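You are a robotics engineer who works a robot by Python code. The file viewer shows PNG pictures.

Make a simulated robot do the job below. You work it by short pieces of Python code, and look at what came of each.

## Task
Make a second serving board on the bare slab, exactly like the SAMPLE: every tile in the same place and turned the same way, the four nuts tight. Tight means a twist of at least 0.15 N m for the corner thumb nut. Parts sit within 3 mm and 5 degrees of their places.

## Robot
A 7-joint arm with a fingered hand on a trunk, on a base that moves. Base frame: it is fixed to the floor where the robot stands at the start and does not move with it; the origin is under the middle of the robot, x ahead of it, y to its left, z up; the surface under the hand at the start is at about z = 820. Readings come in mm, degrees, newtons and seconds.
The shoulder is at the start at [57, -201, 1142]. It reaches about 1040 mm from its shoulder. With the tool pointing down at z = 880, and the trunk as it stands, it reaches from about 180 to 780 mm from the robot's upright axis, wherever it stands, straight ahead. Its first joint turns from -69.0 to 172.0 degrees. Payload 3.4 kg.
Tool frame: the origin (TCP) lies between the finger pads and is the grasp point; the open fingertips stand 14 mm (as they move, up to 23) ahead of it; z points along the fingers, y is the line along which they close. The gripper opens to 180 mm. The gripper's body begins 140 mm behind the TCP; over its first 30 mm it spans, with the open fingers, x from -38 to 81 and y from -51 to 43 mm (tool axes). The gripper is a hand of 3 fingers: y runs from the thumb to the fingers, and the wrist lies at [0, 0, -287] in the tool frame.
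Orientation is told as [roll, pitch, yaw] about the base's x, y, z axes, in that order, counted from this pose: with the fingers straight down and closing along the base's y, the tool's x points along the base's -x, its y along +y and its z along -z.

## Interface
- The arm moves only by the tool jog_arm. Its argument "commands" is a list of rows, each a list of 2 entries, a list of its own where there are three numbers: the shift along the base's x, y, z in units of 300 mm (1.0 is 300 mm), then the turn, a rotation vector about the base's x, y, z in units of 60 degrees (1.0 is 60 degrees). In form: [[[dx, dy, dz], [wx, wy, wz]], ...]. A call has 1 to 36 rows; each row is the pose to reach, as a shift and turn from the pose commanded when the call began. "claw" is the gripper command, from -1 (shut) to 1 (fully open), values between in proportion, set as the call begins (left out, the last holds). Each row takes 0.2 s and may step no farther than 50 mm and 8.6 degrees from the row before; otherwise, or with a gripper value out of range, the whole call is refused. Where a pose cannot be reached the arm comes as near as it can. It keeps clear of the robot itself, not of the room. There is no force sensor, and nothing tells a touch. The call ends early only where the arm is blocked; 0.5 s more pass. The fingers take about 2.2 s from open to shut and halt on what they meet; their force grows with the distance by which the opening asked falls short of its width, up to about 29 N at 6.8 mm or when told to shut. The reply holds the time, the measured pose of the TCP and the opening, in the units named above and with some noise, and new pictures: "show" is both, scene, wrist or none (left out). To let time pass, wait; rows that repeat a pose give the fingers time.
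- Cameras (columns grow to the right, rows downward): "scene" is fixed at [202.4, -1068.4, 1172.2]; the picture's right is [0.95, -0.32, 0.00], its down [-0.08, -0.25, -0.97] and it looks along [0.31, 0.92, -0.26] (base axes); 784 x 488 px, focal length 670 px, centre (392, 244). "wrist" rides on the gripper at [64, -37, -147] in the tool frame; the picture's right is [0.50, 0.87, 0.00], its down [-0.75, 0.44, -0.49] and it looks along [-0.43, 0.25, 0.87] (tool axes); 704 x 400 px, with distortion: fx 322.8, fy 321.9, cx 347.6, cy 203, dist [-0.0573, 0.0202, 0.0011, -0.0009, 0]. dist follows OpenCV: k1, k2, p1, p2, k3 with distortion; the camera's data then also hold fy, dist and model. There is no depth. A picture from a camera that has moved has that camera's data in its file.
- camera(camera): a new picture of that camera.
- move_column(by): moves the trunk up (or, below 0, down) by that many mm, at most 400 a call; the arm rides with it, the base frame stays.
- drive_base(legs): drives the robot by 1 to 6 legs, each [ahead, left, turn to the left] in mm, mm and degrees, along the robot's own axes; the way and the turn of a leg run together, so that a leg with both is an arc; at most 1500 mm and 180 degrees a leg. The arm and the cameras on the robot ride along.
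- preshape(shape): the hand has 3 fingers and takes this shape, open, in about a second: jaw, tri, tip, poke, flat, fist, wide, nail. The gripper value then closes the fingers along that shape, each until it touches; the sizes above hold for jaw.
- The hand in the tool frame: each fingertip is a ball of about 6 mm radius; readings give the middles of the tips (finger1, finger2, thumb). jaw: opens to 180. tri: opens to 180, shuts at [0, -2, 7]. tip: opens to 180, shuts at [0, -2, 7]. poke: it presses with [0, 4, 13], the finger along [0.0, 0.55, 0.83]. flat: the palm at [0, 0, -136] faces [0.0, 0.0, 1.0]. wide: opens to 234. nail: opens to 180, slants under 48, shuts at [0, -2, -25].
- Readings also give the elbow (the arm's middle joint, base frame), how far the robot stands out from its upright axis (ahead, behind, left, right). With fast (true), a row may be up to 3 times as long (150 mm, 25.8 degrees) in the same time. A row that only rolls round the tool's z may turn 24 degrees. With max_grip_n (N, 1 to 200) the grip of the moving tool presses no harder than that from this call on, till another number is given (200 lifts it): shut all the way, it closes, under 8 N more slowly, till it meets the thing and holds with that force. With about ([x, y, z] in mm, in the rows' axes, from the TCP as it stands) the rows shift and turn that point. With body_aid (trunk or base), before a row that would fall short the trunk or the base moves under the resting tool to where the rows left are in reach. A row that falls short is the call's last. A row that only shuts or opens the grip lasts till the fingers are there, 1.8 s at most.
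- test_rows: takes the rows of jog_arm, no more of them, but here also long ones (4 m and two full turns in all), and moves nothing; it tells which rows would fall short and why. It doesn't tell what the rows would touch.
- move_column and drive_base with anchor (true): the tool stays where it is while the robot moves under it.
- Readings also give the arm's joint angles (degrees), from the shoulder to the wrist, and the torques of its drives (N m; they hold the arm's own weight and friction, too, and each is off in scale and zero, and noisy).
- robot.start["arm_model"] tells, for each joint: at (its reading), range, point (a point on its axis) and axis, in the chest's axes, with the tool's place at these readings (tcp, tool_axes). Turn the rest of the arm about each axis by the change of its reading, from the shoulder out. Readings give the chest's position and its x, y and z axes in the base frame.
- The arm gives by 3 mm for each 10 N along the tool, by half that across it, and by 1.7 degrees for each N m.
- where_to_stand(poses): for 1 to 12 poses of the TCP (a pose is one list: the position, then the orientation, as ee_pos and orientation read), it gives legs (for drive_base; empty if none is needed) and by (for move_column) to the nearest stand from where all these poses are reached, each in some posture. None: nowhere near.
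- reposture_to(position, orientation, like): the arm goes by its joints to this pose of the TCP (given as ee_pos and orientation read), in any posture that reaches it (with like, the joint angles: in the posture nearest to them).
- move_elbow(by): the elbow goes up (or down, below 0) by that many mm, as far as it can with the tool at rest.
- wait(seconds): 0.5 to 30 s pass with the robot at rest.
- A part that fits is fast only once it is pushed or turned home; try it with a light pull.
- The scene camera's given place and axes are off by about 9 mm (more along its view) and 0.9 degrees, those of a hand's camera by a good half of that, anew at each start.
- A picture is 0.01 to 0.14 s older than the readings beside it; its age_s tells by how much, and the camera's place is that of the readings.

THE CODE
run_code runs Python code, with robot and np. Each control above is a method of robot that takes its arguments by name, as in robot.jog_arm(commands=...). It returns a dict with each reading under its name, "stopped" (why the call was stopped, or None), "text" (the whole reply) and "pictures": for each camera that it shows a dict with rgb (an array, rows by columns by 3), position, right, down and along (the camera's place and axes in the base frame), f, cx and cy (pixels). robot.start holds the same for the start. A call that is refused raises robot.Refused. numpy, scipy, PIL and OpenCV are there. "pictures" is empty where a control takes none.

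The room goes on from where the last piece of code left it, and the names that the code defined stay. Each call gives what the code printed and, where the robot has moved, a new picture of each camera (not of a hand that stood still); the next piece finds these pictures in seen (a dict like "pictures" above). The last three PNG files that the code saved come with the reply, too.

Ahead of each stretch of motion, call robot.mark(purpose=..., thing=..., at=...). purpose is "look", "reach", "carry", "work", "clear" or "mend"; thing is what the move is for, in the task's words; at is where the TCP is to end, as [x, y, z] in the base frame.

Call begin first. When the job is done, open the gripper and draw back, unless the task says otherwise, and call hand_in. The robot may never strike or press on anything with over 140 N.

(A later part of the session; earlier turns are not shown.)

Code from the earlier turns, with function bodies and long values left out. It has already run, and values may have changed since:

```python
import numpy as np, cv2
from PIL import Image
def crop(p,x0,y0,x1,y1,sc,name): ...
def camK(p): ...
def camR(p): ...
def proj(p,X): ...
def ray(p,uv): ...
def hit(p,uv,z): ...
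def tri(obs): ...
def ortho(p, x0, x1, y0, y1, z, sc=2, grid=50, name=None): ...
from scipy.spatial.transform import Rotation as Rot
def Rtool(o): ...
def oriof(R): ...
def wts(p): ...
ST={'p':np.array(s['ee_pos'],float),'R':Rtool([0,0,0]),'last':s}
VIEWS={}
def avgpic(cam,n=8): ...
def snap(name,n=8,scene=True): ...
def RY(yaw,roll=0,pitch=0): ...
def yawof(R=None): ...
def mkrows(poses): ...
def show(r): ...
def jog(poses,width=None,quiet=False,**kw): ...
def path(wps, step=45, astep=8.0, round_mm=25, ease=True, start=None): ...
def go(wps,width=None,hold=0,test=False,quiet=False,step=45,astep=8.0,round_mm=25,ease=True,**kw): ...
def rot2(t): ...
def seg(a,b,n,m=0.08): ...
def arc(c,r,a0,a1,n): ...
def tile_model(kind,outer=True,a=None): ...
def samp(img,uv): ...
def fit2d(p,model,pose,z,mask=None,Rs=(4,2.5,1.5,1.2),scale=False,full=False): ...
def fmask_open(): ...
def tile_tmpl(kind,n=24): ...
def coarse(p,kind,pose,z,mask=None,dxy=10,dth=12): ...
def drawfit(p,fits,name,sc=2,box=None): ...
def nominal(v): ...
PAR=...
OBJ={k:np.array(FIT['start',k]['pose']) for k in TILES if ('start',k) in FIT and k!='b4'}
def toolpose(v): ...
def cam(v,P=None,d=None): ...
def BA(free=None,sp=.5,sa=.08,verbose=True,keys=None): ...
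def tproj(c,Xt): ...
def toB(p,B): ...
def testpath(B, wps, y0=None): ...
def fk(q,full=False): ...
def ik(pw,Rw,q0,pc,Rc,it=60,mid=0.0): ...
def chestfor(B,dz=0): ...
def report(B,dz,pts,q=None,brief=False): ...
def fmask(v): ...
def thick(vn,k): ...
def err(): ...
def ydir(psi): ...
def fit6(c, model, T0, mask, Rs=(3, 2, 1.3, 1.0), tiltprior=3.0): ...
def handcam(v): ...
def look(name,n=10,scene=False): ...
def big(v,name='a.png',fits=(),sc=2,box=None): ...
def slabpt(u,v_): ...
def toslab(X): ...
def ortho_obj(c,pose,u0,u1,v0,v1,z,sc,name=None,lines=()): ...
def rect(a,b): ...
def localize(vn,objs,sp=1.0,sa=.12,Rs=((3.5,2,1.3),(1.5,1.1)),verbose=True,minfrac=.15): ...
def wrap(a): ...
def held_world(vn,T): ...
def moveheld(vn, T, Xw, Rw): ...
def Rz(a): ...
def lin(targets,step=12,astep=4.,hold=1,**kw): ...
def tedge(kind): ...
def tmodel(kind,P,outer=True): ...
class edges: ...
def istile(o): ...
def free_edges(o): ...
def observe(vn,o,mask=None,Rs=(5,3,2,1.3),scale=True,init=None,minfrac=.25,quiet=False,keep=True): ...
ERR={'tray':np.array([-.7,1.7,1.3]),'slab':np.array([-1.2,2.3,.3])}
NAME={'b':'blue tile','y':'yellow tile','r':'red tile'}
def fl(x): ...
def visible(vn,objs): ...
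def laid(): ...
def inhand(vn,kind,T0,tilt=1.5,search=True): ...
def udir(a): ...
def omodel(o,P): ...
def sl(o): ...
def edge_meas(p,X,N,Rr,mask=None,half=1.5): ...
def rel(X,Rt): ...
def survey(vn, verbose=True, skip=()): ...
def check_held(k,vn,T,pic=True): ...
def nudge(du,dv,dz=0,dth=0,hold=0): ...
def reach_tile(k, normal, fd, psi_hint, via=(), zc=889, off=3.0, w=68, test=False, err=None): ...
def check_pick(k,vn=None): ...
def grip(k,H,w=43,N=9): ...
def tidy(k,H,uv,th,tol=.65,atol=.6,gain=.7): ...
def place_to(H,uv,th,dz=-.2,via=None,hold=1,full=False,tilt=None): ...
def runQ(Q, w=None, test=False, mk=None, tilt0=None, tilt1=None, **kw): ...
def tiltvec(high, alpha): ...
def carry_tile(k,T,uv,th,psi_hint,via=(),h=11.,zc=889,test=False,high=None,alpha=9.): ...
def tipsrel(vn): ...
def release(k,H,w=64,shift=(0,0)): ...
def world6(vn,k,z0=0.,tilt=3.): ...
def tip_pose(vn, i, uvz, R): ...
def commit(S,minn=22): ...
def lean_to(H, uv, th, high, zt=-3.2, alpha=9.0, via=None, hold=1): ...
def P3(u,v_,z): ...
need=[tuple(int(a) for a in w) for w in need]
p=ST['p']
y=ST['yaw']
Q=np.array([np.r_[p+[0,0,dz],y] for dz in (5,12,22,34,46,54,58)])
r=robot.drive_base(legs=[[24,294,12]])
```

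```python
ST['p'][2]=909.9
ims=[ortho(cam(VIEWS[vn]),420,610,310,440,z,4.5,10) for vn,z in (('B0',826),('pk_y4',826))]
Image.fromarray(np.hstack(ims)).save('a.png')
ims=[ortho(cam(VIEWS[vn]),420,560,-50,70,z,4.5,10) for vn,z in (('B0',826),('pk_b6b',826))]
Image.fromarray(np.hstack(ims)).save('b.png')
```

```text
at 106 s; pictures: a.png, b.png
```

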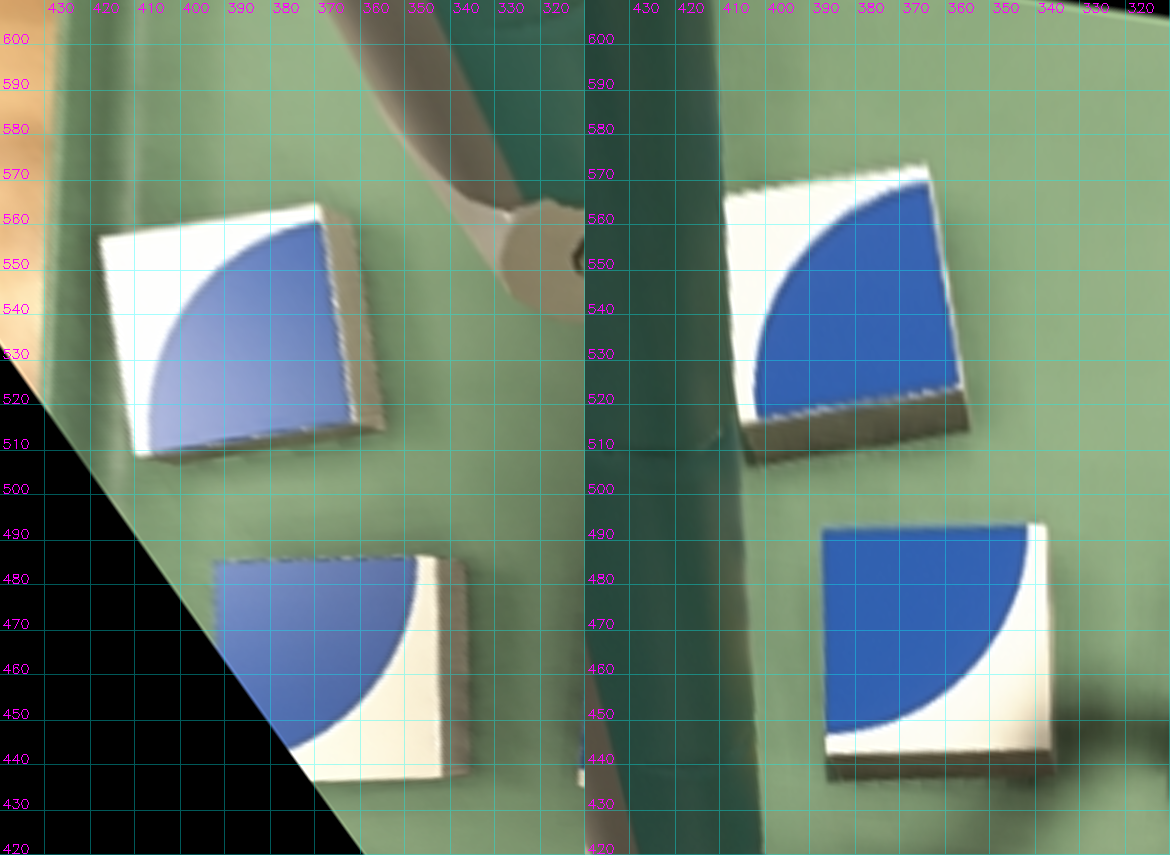

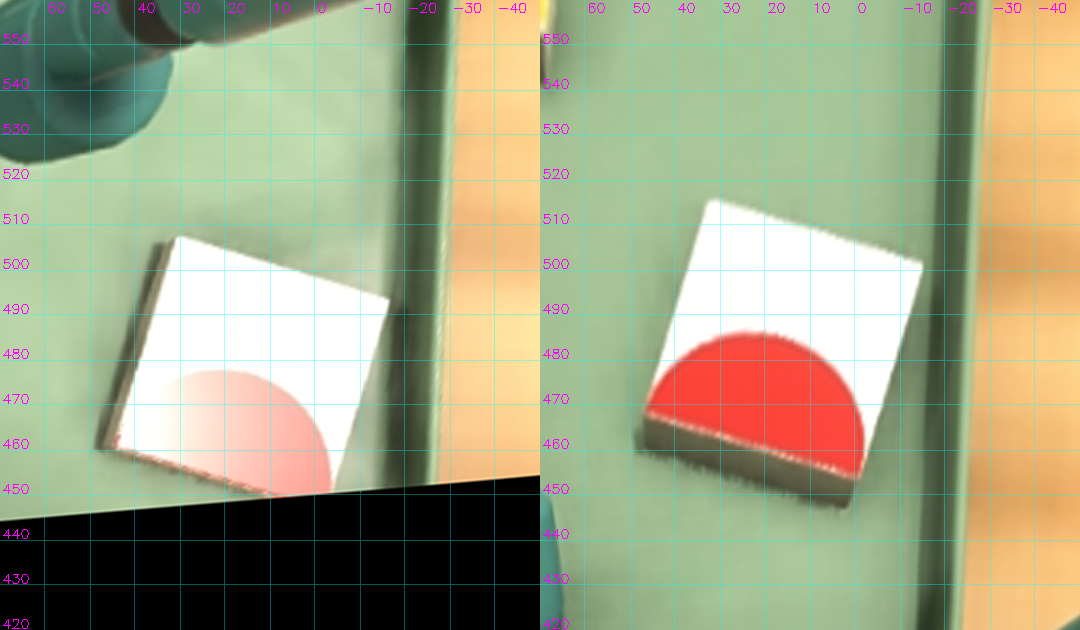

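```python
def reach_tile(k,normal,fd,psi_hint,via=(),zc=889,off=3.,w=68,test=False,err=None,rise=True):
    psi=psi_hint+wrap(normal-fd-psi_hint)
    top=PAR['zt'] if k in('b1','y3') else PAR['zy']
    tg=np.r_[OBJ[k][:2]-off*udir(normal),top+4.8]-(ERR['tray'] if err is None else err);p=ST['p'];y=ST['yaw']
    p0=p+[0,0,22] if rise else p;zc0=max(zc,p0[2]+18)
    pts=[np.r_[p[:2],zc0] if rise else p]+[np.r_[q,zc] for q in via]+[np.r_[tg[:2],zc-6]]
    Ls=np.r_[0,np.cumsum([np.linalg.norm(pts[i+1]-pts[i]) for i in range(len(pts)-1)])]
    wps=[(q,y+(psi-y)*l/Ls[-1]) for q,l in zip(pts,Ls)][0 if rise else 1:]+[(tg+[0,0,22],psi)]
    Q=path(wps,round_mm=16,start=(p0,y),astep=7.6)
    pre=[np.r_[p+[0,0,5],y],np.r_[p+[0,0,12],y],np.r_[p0,y]] if rise else np.zeros((0,4))
    Q=np.vstack([pre,Q,np.r_[tg+[0,0,12],psi],np.r_[tg+[0,0,5],psi],np.r_[tg,psi],np.r_[tg,psi]])
    return runQ(Q,w,test,('reach',NAME[k[0]],tg))
ERR['tray']=np.array([-.6,2.8,1.6])
r=reach_tile('b5',OBJ['b5'][2]-90,210,-110,off=6,w=66,rise=False)
if r: H=check_pick('b5')
```

```text
t 110.8 ee [535.9, 375.0, 838.8] ori [0.1, -0.1, -110.7] err [0.4 2.5 2.1] w 65.9 stop None
   tips [[34.5, 19.0, 6.6], [-34.3, 20.1, 7.3], [0.0, -38.7, 6.6]] q [105.2, 29.0, -101.5, 113.2, 93.4, -80.6, 116.2] tau [20.86, 1.12, 5.67, 0.48, -0.4, 0.22, 0.08]
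pk_b5 d [-0.47  0.73 -0.68 -0.09  0.41  0.09] tcp-cmd [-0.04  3.    1.27] ori [  -0.23   -0.34 -110.65] {'r2': 31, 'p1': 50, 'b3': 50, 'b5': 36, 'p2': 23, 'b4': 30} cost 249.3
in hand [-5.05, -3.72, -4.08, -59.95, 0.08, -0.31] 35 50 0.09
at 111 s; pictures: scene, wrist
```

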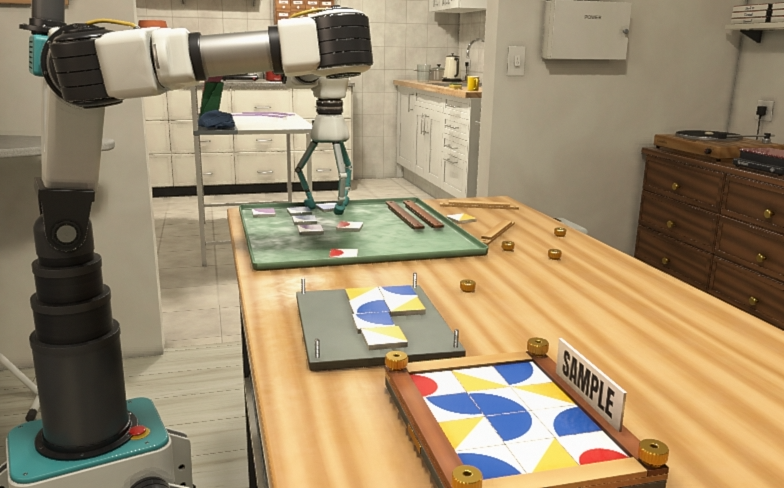

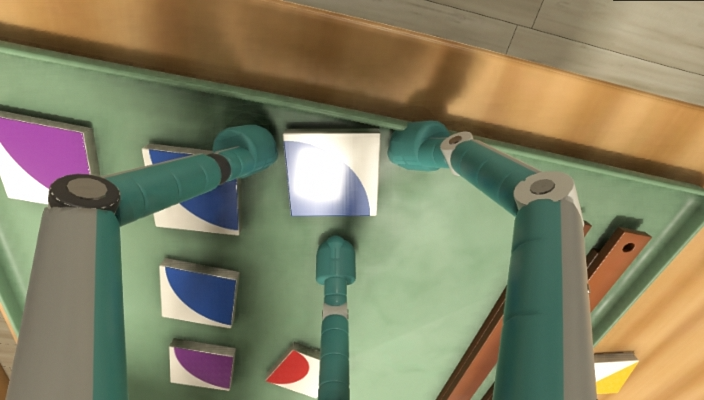

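```python
def grip_carry(k,H,fd,uv,th,psi_hint,high=None,via=(),w=44,h=12.5,zc=889):
    T0=H['T'].copy();H=grip(k,H,w=w,N=9)
    if np.sort(H['pen'])[1]<.8: print('weak grip');return H
    T=H['T'].copy();T[3]=T0[3];T[:2]+=udir(fd)*1.0
    r=carry_tile(k,T,uv,th,psi_hint,h=h,high=high,via=via,zc=zc)
    if r:
        T[2]=-5;T[4:]=0;H=check_held(k,'hp_'+k,T);tipsrel('hp_'+k)
    return H
H=grip_carry('b5',H,210,(51.6,-26.8),180,-126,high=180)
```

```text
t 112.0 ee [535.7, 375.1, 838.3] ori [0.1, 0.0, -110.8] err [0.2 2.6 1.6] w 50.6 stop None
   tips [[26.4, 17.2, 6.9], [-21.6, 13.7, 4.9], [-0.1, -30.9, 5.9]] q [105.2, 29.1, -101.5, 113.4, 93.2, -80.5, 116.4] tau [20.55, 0.97, 5.44, 1.11, -0.22, 0.19, 0.09]
in hand [-3.58, -2.28, -3.37, -63.47, -0.17, -0.55] 20 50 0.08
pad depth [2.4 0.4 2.8]
t 117.6 ee [486.6, -321.8, 862.2] ori [-7.8, -4.6, -126.6] err [-2.3  2.6  2.4] w 48.9 stop None
   tips [[28.6, 15.9, 7.0], [-17.9, 8.1, 3.9], [-0.3, -31.9, 6.8]] q [101.8, 96.7, -91.7, 93.7, 91.7, -101.3, 46.3] tau [7.55, -0.99, 7.35, 1.06, -0.58, 0.0, 0.05]
hp_b5 d [ 0.17  0.94 -1.38  0.17 -0.15  0.11] tcp-cmd [-2.16  3.6   0.98] ori [  -7.77   -4.35 -126.42] {'slab': 60, 'b2': 31, 'y2': 39, 'y1': 30} cost 46.9
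    b2 [-0.3, 22.7, -0.1] n31 | y2 [1.6, -74.6, 1.6] n39 | y1 [48.4, 23.1, 0.7] n30
in hand [-3.94, -2.09, -6.59, -61.19, -3.76, 6.24] 28 50 0.07
held at [ 50.48 -26.51  11.26 178.88] tilt [ 8.01 -8.35]
tip bottoms (u,v,z-zl) [[78.0, -14.2, 0.6], [48.8, -50.5, 8.2], [22.9, -15.2, 9.4]]
at 118 s; pictures: scene, wrist, a.png
```

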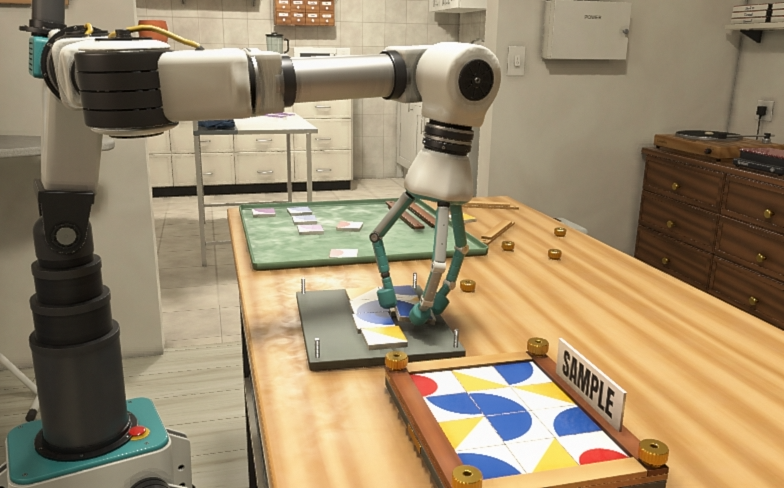

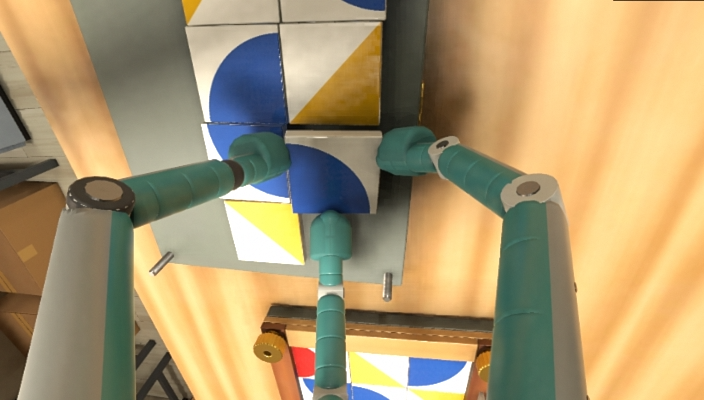

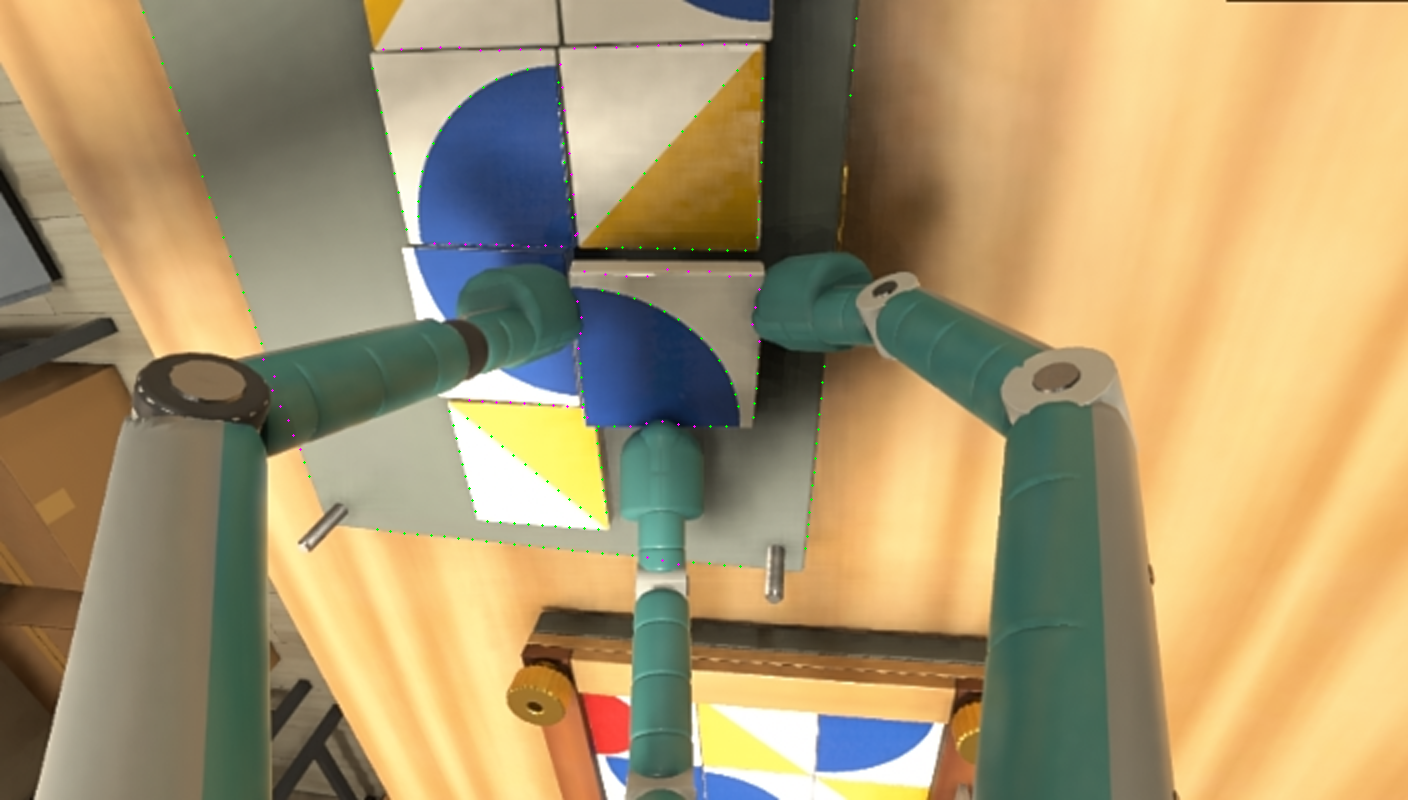

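```python
def lean_to(H,uv,th,high,zt=-2.9,alpha=8.6,via=None,hold=1,back=2.1):
    vn=H['vn'];c=cam(VIEWS[vn]);X,Rt=held_world(vn,H['T']);tips=VIEWS[vn]['tips'].copy();tips[:,2]=.5*(tips[:,2]+7)
    Rw=Rot.from_rotvec(tiltvec(high,alpha)).as_matrix()@Rz(OBJ['slab'][2]+th)
    L=((tips@c['Rt'].T+c['tcp'])-X)@Rt;Wp=L@Rw.T;sd=Wp[:,:2]@udir(OBJ['slab'][2]+high);pair=[sd.argmin(),sd.argmax()]
    z0=zt+6-Wp[pair,2].mean();cc=np.array(uv)-back*udir(high);tg=[];print('z0',round(z0,1),'tips',(Wp[:,2]+z0-6).round(1),'aim',cc)
    for q in ([np.r_[cc,z0]+via] if via is not None else [])+[np.r_[cc,z0]]:
        tg.append(moveheld(vn,H['T'],np.r_[slabpt(q[0],q[1]),PAR['zl']+q[2]],Rw))
    return lin(tg,step=6,astep=4,hold=hold)
commit(H['S'],28)
r=lean_to(H,(49.0,-25.9),180,180,via=[.3,-.5,6])
H=check_held('b5','pl_b5',H['T']);tipsrel('pl_b5')
```

```text
z0 4.9 tips [-7.1  3.3  1.3] aim [ 51.1 -25.9]
t 118.9 ee [489.0, -321.0, 855.7] ori [-4.1, -10.7, -124.6] err [-0.8  2.   1.8] w 48.3 stop None
   tips [[29.2, 16.0, 7.2], [-18.8, 8.0, 4.6], [0.3, -31.3, 8.0]] q [99.7, 96.4, -92.3, 99.3, 85.5, -100.8, 49.7] tau [7.74, -0.02, 6.95, 0.56, -0.71, 0.16, -0.01]
pl_b5 d [-0.28  1.11 -0.65  0.19 -0.24  0.03] tcp-cmd [-1.05  3.09  1.  ] ori [  -4.02  -10.44 -124.55] {'slab': 57, 'b2': 31, 'y2': 43, 'y1': 30} cost 42.6
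    b2 [-0.3, 22.7, -0.2] n31 | y2 [1.6, -74.5, 1.5] n43 | y1 [48.4, 23.2, 0.8] n30
in hand [-4.32, -2.18, -6.32, -60.66, -4.49, 6.8] 28 50 0.06
held at [  52.37  -25.86    5.12 -179.31] tilt [ 8.97 -1.87]
tip bottoms (u,v,z-zl) [[79.6, -13.1, -7.5], [50.9, -50.6, 4.3], [24.8, -15.6, 0.2]]
at 119 s; pictures: scene, wrist, a.png
```

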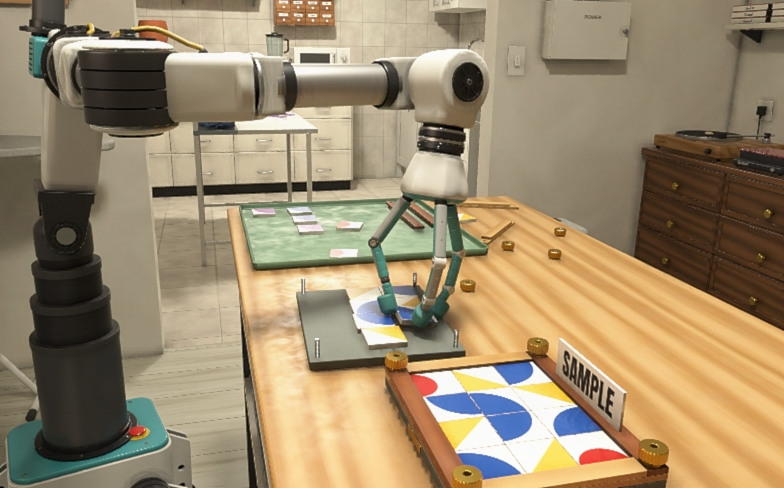

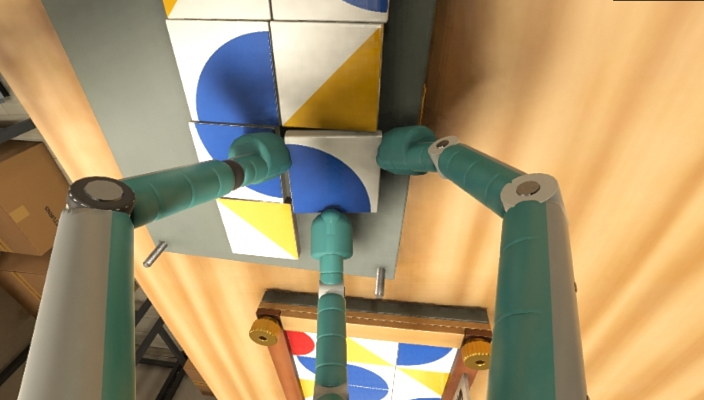

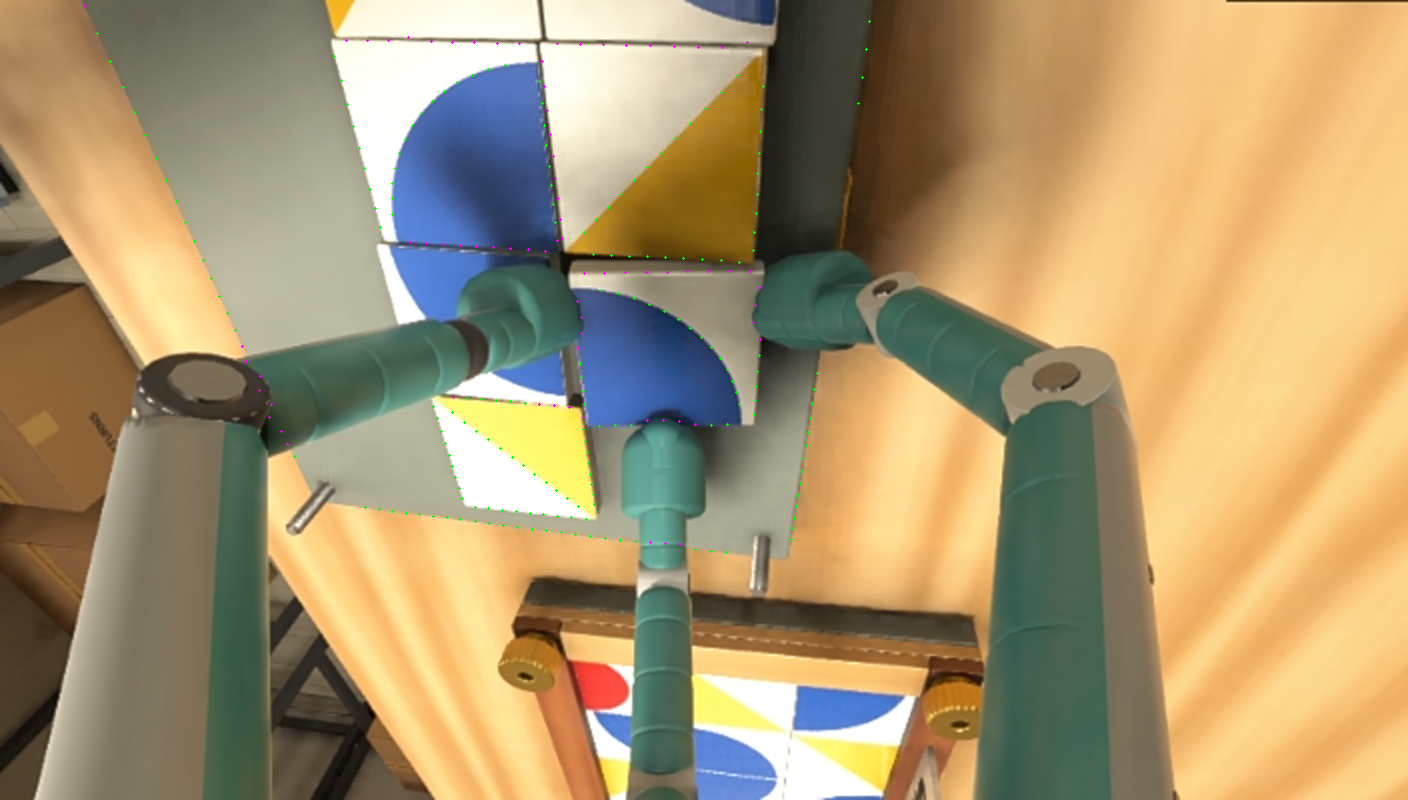

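```python
r=nudge(-1.4,0,.5)
S=release('b5',H,shift=(-3,0));f=world6('rl_b5','b5');tipsrel('rl_b5')
sc=avgpic('scene',8);crop(sc,300,265,470,360,8,'a.png')
```

```text
t 119.6 ee [487.4, -320.4, 856.0] ori [-4.1, -10.7, -124.6] err [-1.   2.4  1.6] w 47.9 stop None
   tips [[29.2, 16.0, 7.2], [-18.8, 8.0, 4.6], [0.3, -31.3, 8.0]] q [99.8, 96.7, -92.2, 99.5, 85.6, -100.9, 49.7] tau [7.51, 0.07, 7.01, 1.23, -0.65, 0.01, 0.15]
t 121.0 ee [487.5, -319.9, 855.5] ori [-4.1, -10.7, -124.6] err [-0.9  2.9  1.1] w 64.3 stop None
   tips [[33.1, 19.1, 7.2], [-32.8, 17.8, 7.0], [-0.3, -39.4, 7.1]] q [99.7, 96.6, -92.2, 99.5, 85.6, -100.9, 49.7] tau [7.55, 0.42, 6.75, 0.77, -0.61, 0.04, 0.05]
rl_b5 d [ 0.    0.46 -0.02  0.15 -0.17  0.03] tcp-cmd [-0.69  3.28  1.07] ori [  -3.99  -10.4  -124.56] {'slab': 57, 'b2': 31, 'y2': 45, 'y1': 28} cost 42.2
    b2 [-0.3, 22.7, -0.2] n31 | y2 [1.6, -74.5, 1.4] n45 | y1 [48.4, 23.2, 0.6] n28 | b5 [49.8, -25.0, 0.7] n23
b5 [ 49.91 -24.53] z 0.79 yaw 0.61 tilt [ 0.4 -0.1] 23 0.02
tip bottoms (u,v,z-zl) [[83.1, -10.9, -7.8], [51.6, -67.5, 4.4], [16.5, -11.9, 2.3]]
at 121 s; pictures: scene, wrist, b.png, a.png
```

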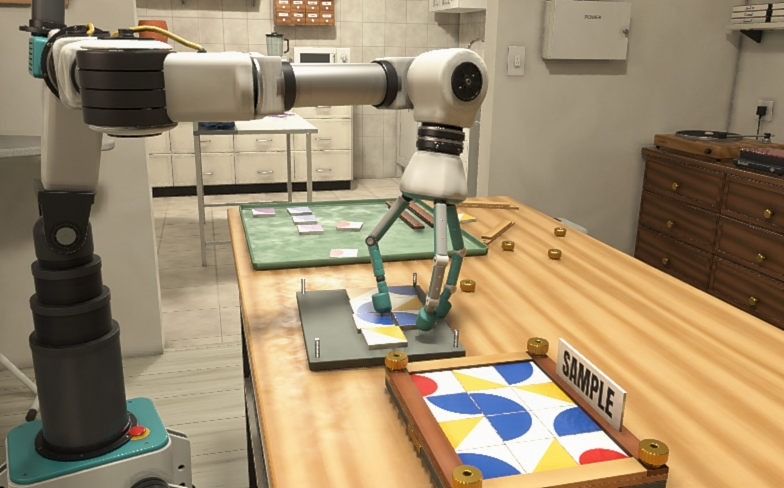

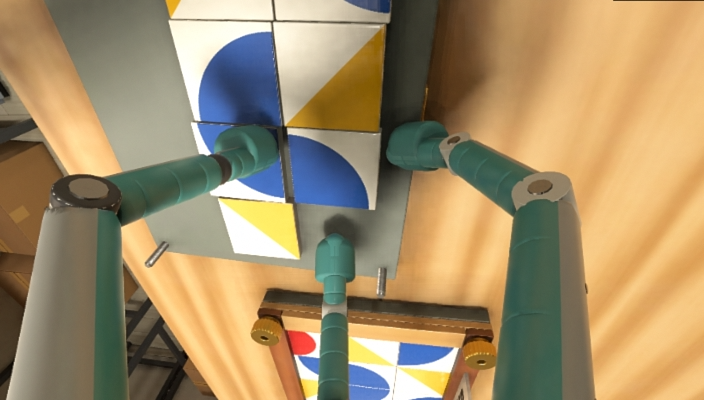

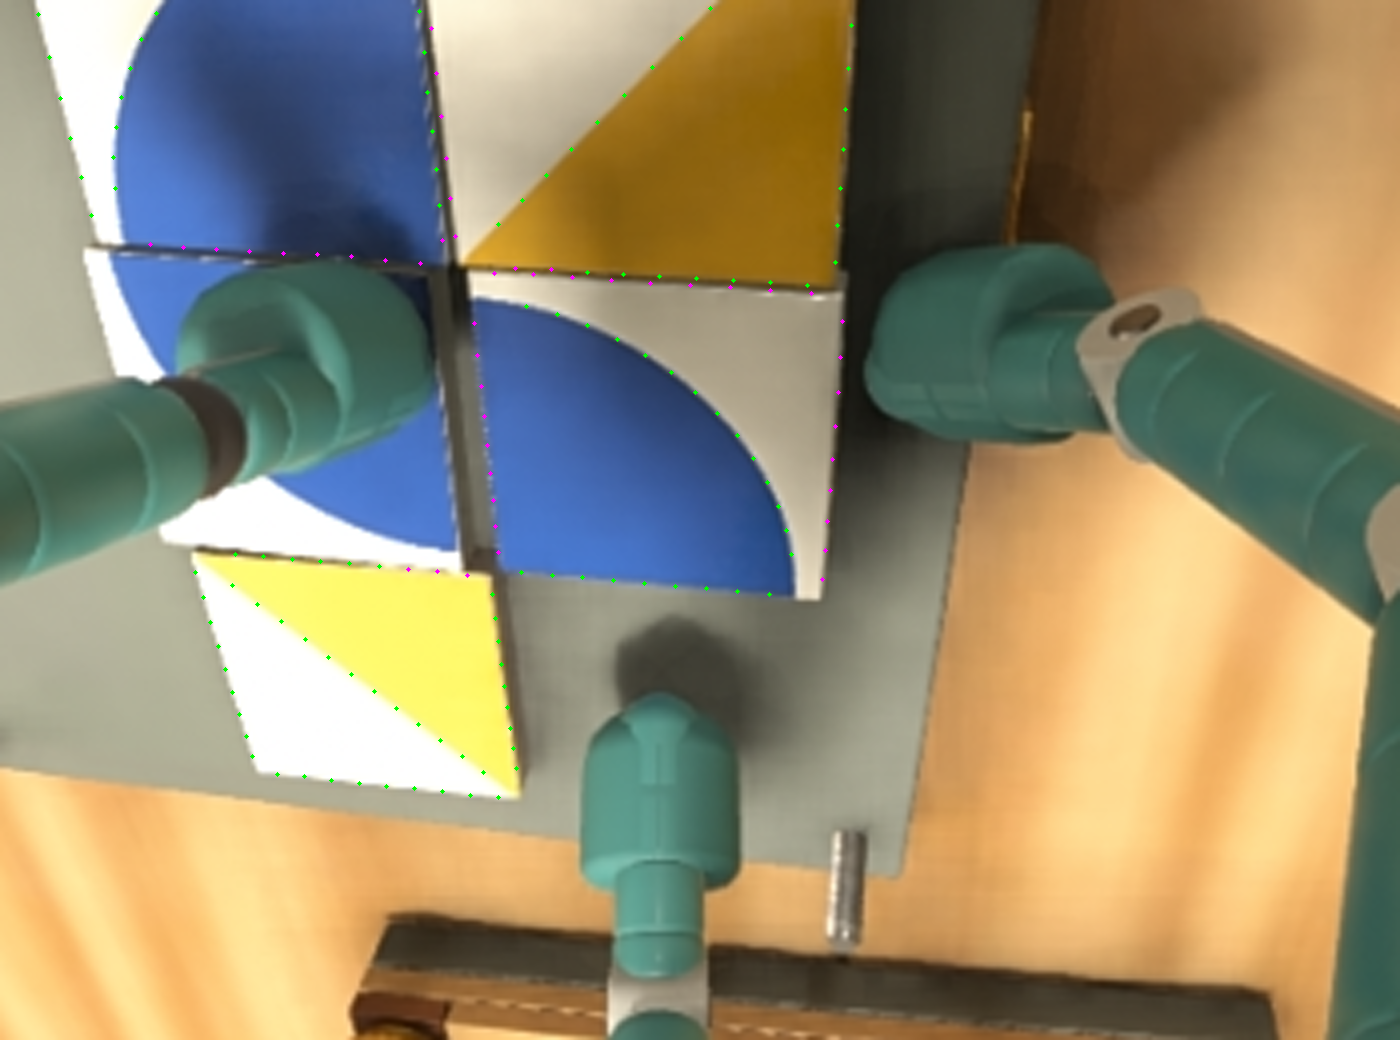

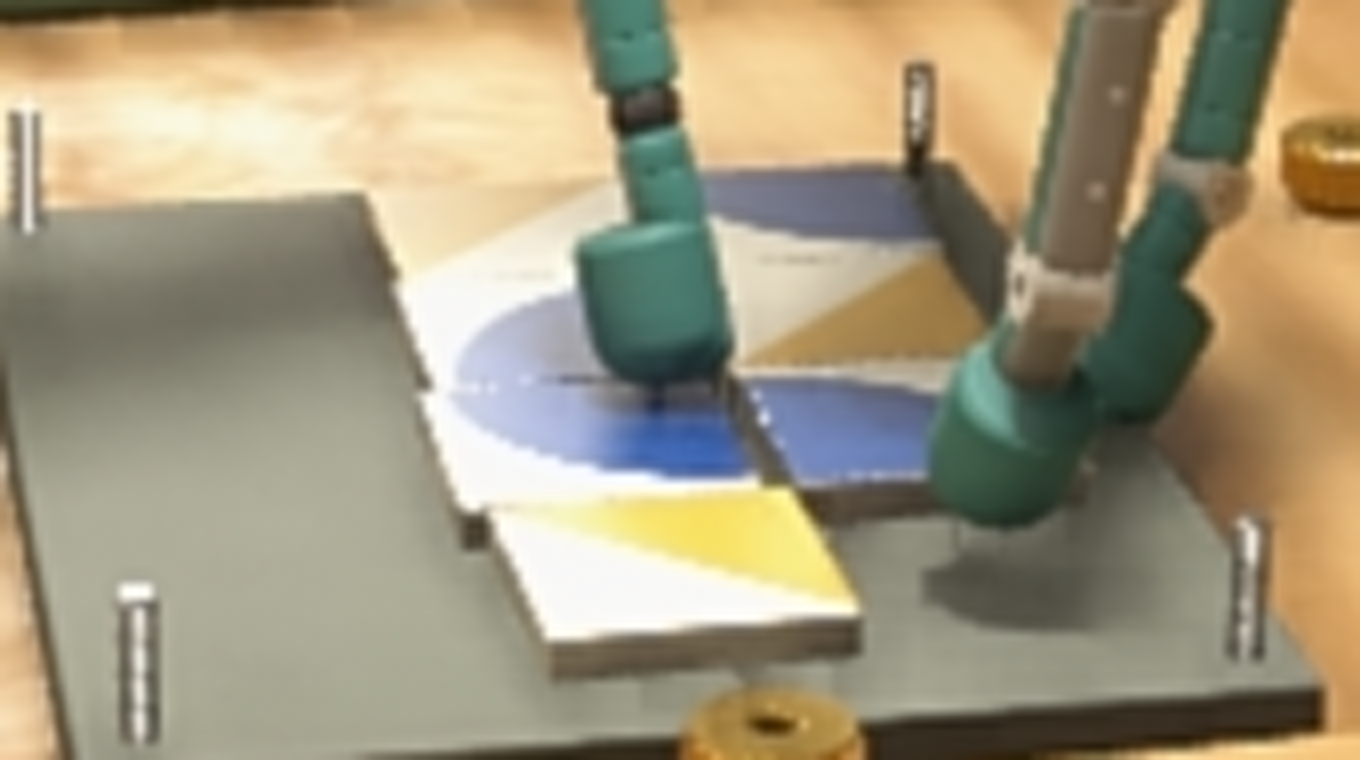

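```python
commit(S,22)
f=observe('rl_b5','b1',init=OBJ['b1']+[-3,0,0],Rs=(3,2,1.2),scale=False,keep=False,minfrac=.2);OBJ['b1']=f['pose'];print(sl('b1'))
ERR['slab']=np.array([-1.2,3.2,1.0])
r=reach_tile('r1',OBJ['r1'][2]+90,210,43,off=3.3,w=66,via=[(492,-120)])
if r: H=check_pick('r1')
```

```text
rl_b5 b1 [ 433.21 -310.05   -6.39] sc 1.0 11 50 0.04
[ -3.06 -26.42   0.18]
t 127.5 ee [477.0, 20.8, 839.6] ori [0.0, 0.3, 43.1] err [-0.6  3.   2.9] w 66.3 stop None
   tips [[34.4, 19.1, 7.8], [-33.0, 18.9, 7.1], [0.6, -40.3, 7.4]] q [94.7, 84.7, -89.7, 138.2, 88.0, -89.1, -67.4] tau [10.36, 2.33, 5.16, 1.27, -0.74, 0.22, 0.03]
pk_r1 d [-0.33  0.26  0.21  0.11 -0.02  0.02] tcp-cmd [-0.93  3.09  3.07] ori [ 0.05  0.16 43.17] {'r1': 41, 'p1': 41} cost 7.4
in hand [-2.81, -2.11, -6.18, 119.92, -0.07, 0.09] 41 50 0.08
at 128 s; pictures: scene, wrist
```

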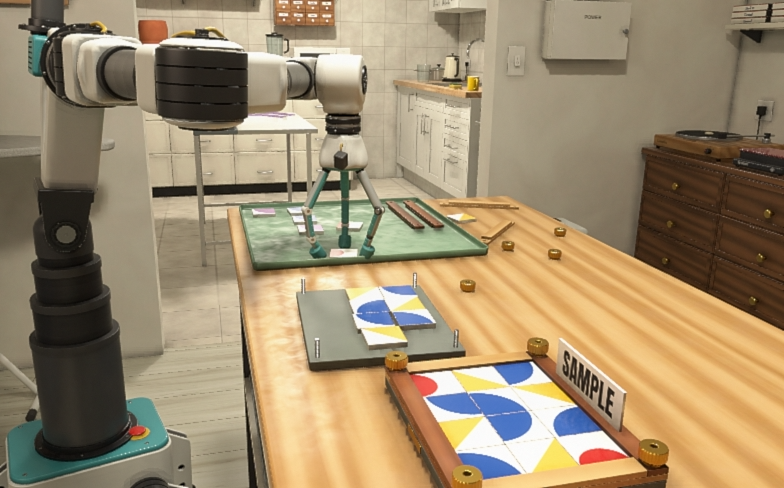

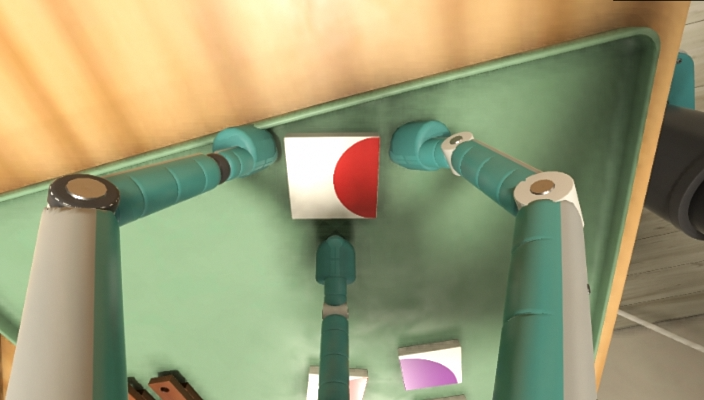

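```python
r=lin([(ST['p']+[0,0,-1.8],ST['R'])],hold=0)
H['T'][2]=-4.8
H=grip_carry('r1',H,210,(53.2,-75.2),0,-126,high=180,via=[(492,-120)],w=45)
```

```text
t 128.1 ee [477.0, 19.8, 839.6] ori [0.0, 0.3, 43.1] err [-0.6  2.   4.7] w 66.1 stop None
   tips [[34.4, 19.1, 7.8], [-33.0, 18.9, 7.1], [0.6, -40.3, 7.4]] q [94.5, 84.6, -89.8, 138.1, 87.8, -88.9, -67.3] tau [9.67, 1.81, 4.85, 1.07, -0.67, 0.18, 0.1]
t 129.0 ee [477.0, 19.9, 839.3] ori [0.0, 0.3, 43.1] err [-0.6  2.1  4.4] w 50.9 stop None
   tips [[27.0, 18.1, 7.6], [-22.1, 13.4, 5.7], [-0.3, -30.7, 7.7]] q [94.5, 84.6, -89.8, 138.1, 87.7, -88.9, -67.3] tau [10.09, 2.73, 5.19, 1.58, -0.69, 0.15, 0.05]
in hand [-2.08, -1.02, -4.32, 117.75, -0.08, -0.02] 32 50 0.11
pad depth [1.5 1.9 2.7]
t 134.9 ee [484.1, -369.5, 861.6] ori [-7.7, -4.5, -126.1] err [-0.9  2.   1.7] w 50.6 stop None
   tips [[28.0, 16.4, 6.9], [-20.5, 12.8, 6.1], [-0.1, -31.8, 7.7]] q [95.5, 95.8, -86.1, 85.1, 90.8, -100.8, 38.0] tau [6.7, 3.11, 6.26, 1.21, -0.79, 0.05, 0.09]
hp_r1 d [ 0.73  0.47 -0.71  0.16  0.   -0.01] tcp-cmd [-0.12  2.44  1.09] ori [  -7.8    -4.48 -126.02] {'slab': 45, 'b1': 32, 'y2': 25, 'b5': 32} cost 32.0
    b1 [-3.1, -26.4, -0.1] n32 | y2 [1.4, -74.6, 1.5] n25 | b5 [50.0, -25.0, 0.6] n32
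in hand [-3.03, -1.88, -4.56, 119.24, -0.35, -0.09] 30 50 0.06
held at [ 54.21 -75.59  13.46  -0.53] tilt [ 9.23 -1.12]
tip bottoms (u,v,z-zl) [[81.8, -63.0, 0.7], [55.0, -103.3, 5.8], [26.5, -63.5, 8.7]]
at 135 s; pictures: scene, wrist, a.png
```

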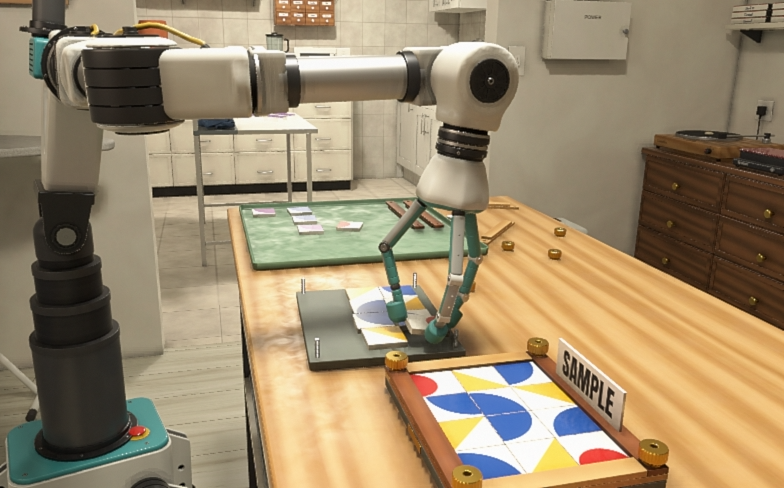

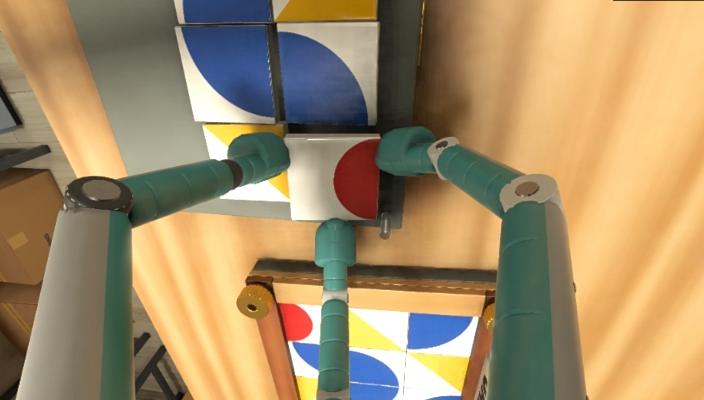

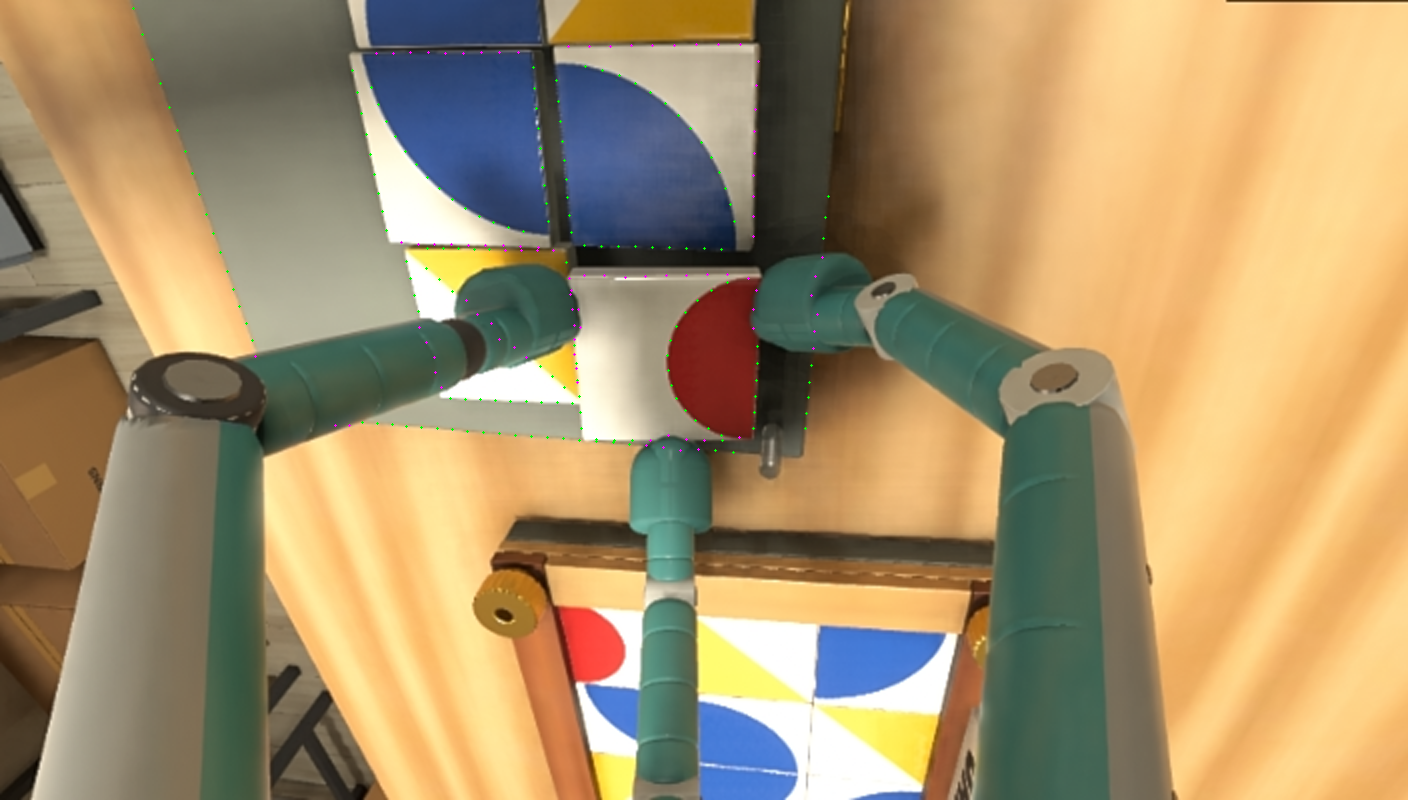

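```python
commit(H['S'],24)
def finish_lean(k,H,uv,th,high,back=2.1,tol=.75):
    aim=np.array(uv)-back*udir(high);e=np.r_[aim-H['rel'][:2],wrap(th-H['rel'][3])];print('left',e.round(2))
    return e
r=lean_to(H,(50.6,-74.1),.6,180,via=[.3,-.5,5])
H=check_held('r1','pl_r1',H['T']);tipsrel('pl_r1');e=finish_lean('r1',H,(50.6,-74.1),.6,180)
```

```text
z0 5.7 tips [-6.7 -2.5  0.9] aim [ 52.7 -74.1]
t 135.8 ee [483.5, -368.0, 852.6] ori [-6.9, -4.0, -125.1] err [-0.2  1.9  0.5] w 50.6 stop None
   tips [[28.0, 16.4, 6.9], [-20.5, 12.8, 6.1], [-0.1, -31.8, 7.7]] q [94.8, 96.8, -86.7, 86.7, 91.0, -98.5, 37.6] tau [6.47, 2.85, 6.71, 1.09, -0.71, 0.12, 0.05]
pl_r1 d [-0.02  0.72 -0.66  0.17  0.04 -0.07] tcp-cmd [-0.38  2.56 -0.18] ori [  -7.1    -3.92 -125.18] {'slab': 44, 'b1': 32, 'y2': 31, 'b5': 32} cost 28.1
    b1 [-3.1, -26.3, -0.2] n32 | y2 [1.4, -74.5, 1.5] n31 | b5 [50.0, -25.0, 0.5] n32
in hand [-2.98, -1.86, -4.67, 119.32, -0.05, -0.13] 31 50 0.06
held at [ 52.43 -74.06   4.32   0.47] tilt [ 8.14 -0.83]
tip bottoms (u,v,z-zl) [[79.9, -61.0, -7.8], [53.7, -101.7, -3.3], [24.6, -62.3, -0.8]]
left [ 0.27 -0.04  0.13]
at 136 s; pictures: scene, wrist, a.png
```

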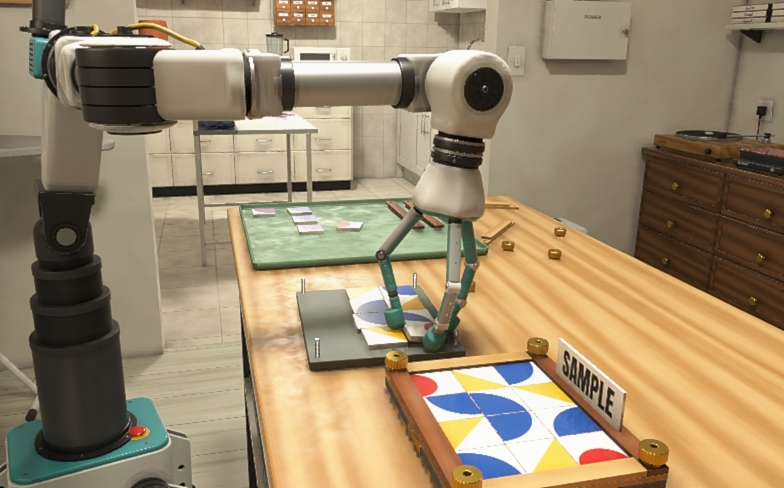

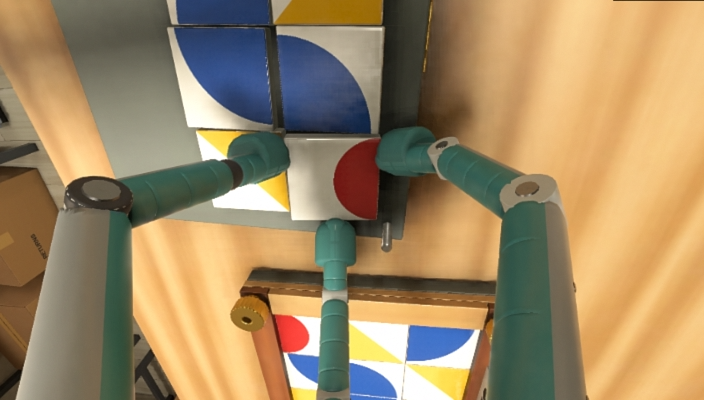

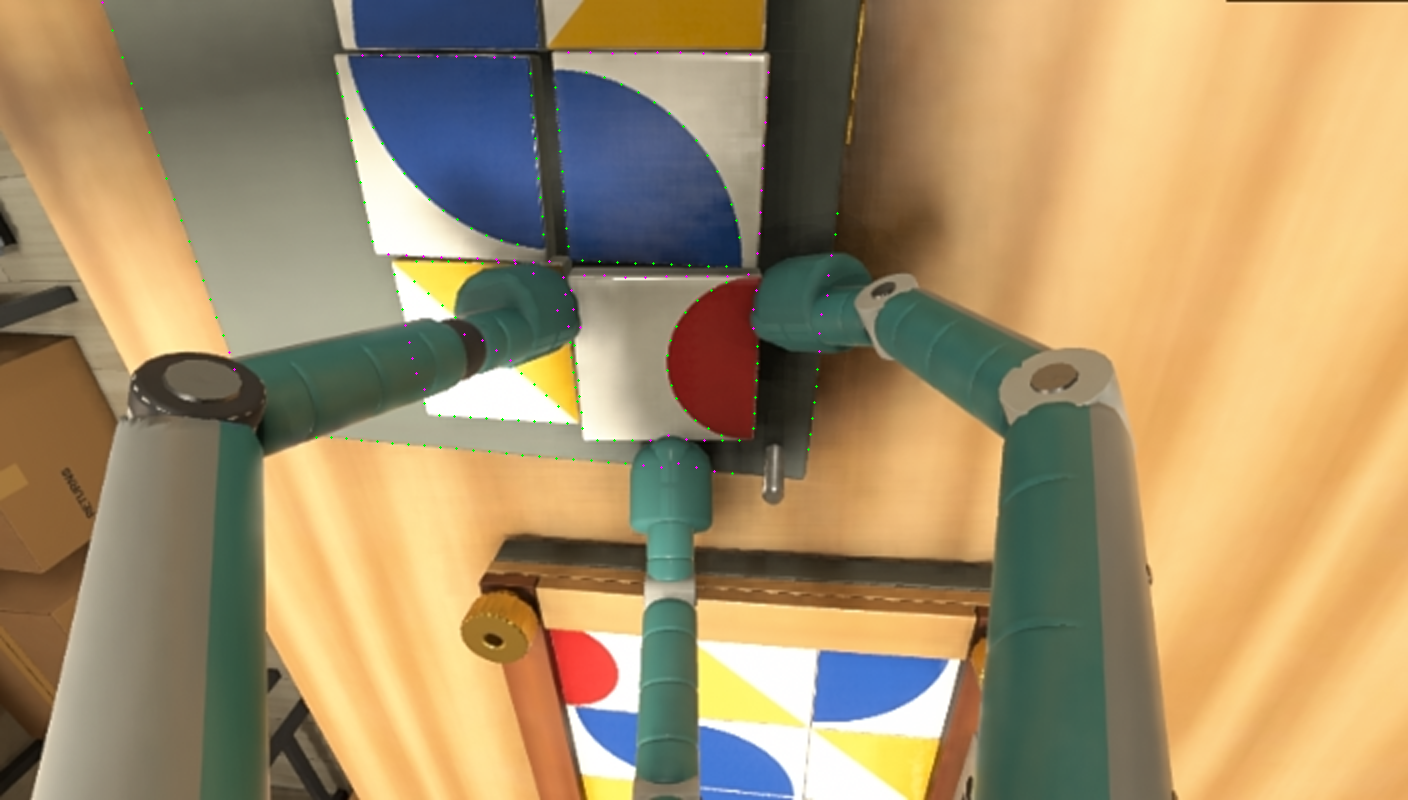

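```python
r=nudge(0,0,1.1)
S=release('r1',H,shift=(-2,0));f=world6('rl_r1','r1');tipsrel('rl_r1')
sc=avgpic('scene',8);crop(sc,300,265,470,360,8,'a.png')
```

```text
t 136.4 ee [483.4, -367.0, 853.8] ori [-6.9, -4.0, -125.1] err [-0.3  2.9  0.6] w 50.6 stop None
   tips [[28.0, 16.4, 6.9], [-20.5, 12.8, 6.1], [-0.1, -31.8, 7.7]] q [94.8, 96.9, -86.6, 86.9, 91.0, -98.6, 37.7] tau [7.12, 2.85, 6.63, 1.42, -0.65, -0.04, 0.03]
t 137.6 ee [483.5, -366.9, 854.1] ori [-6.9, -4.0, -125.1] err [-0.2  3.   0.9] w 63.9 stop None
   tips [[33.3, 19.0, 7.2], [-32.2, 19.7, 8.0], [0.1, -37.8, 6.8]] q [94.8, 96.9, -86.6, 86.9, 91.0, -98.7, 37.7] tau [6.34, 2.16, 7.42, 1.01, -0.53, 0.06, 0.03]
rl_r1 d [-0.37  0.32 -1.06  0.12 -0.03 -0.11] tcp-cmd [-0.77  3.12 -0.05] ori [  -7.01   -3.94 -125.23] {'slab': 48, 'b1': 32, 'y2': 33, 'b5': 30} cost 25.0
    b1 [-3.1, -26.3, -0.2] n32 | y2 [1.5, -74.6, 1.4] n33 | b5 [50.0, -25.0, 0.4] n30 | r1 [50.5, -72.9, 0.1] n32
r1 [ 50.44 -73.01] z -0.15 yaw 0.21 tilt [ 0.1 -0.4] 32 0.08
tip bottoms (u,v,z-zl) [[84.2, -57.1, -7.6], [53.4, -114.8, -4.0], [19.2, -58.7, 2.0]]
at 138 s; pictures: scene, wrist, b.png, a.png
```

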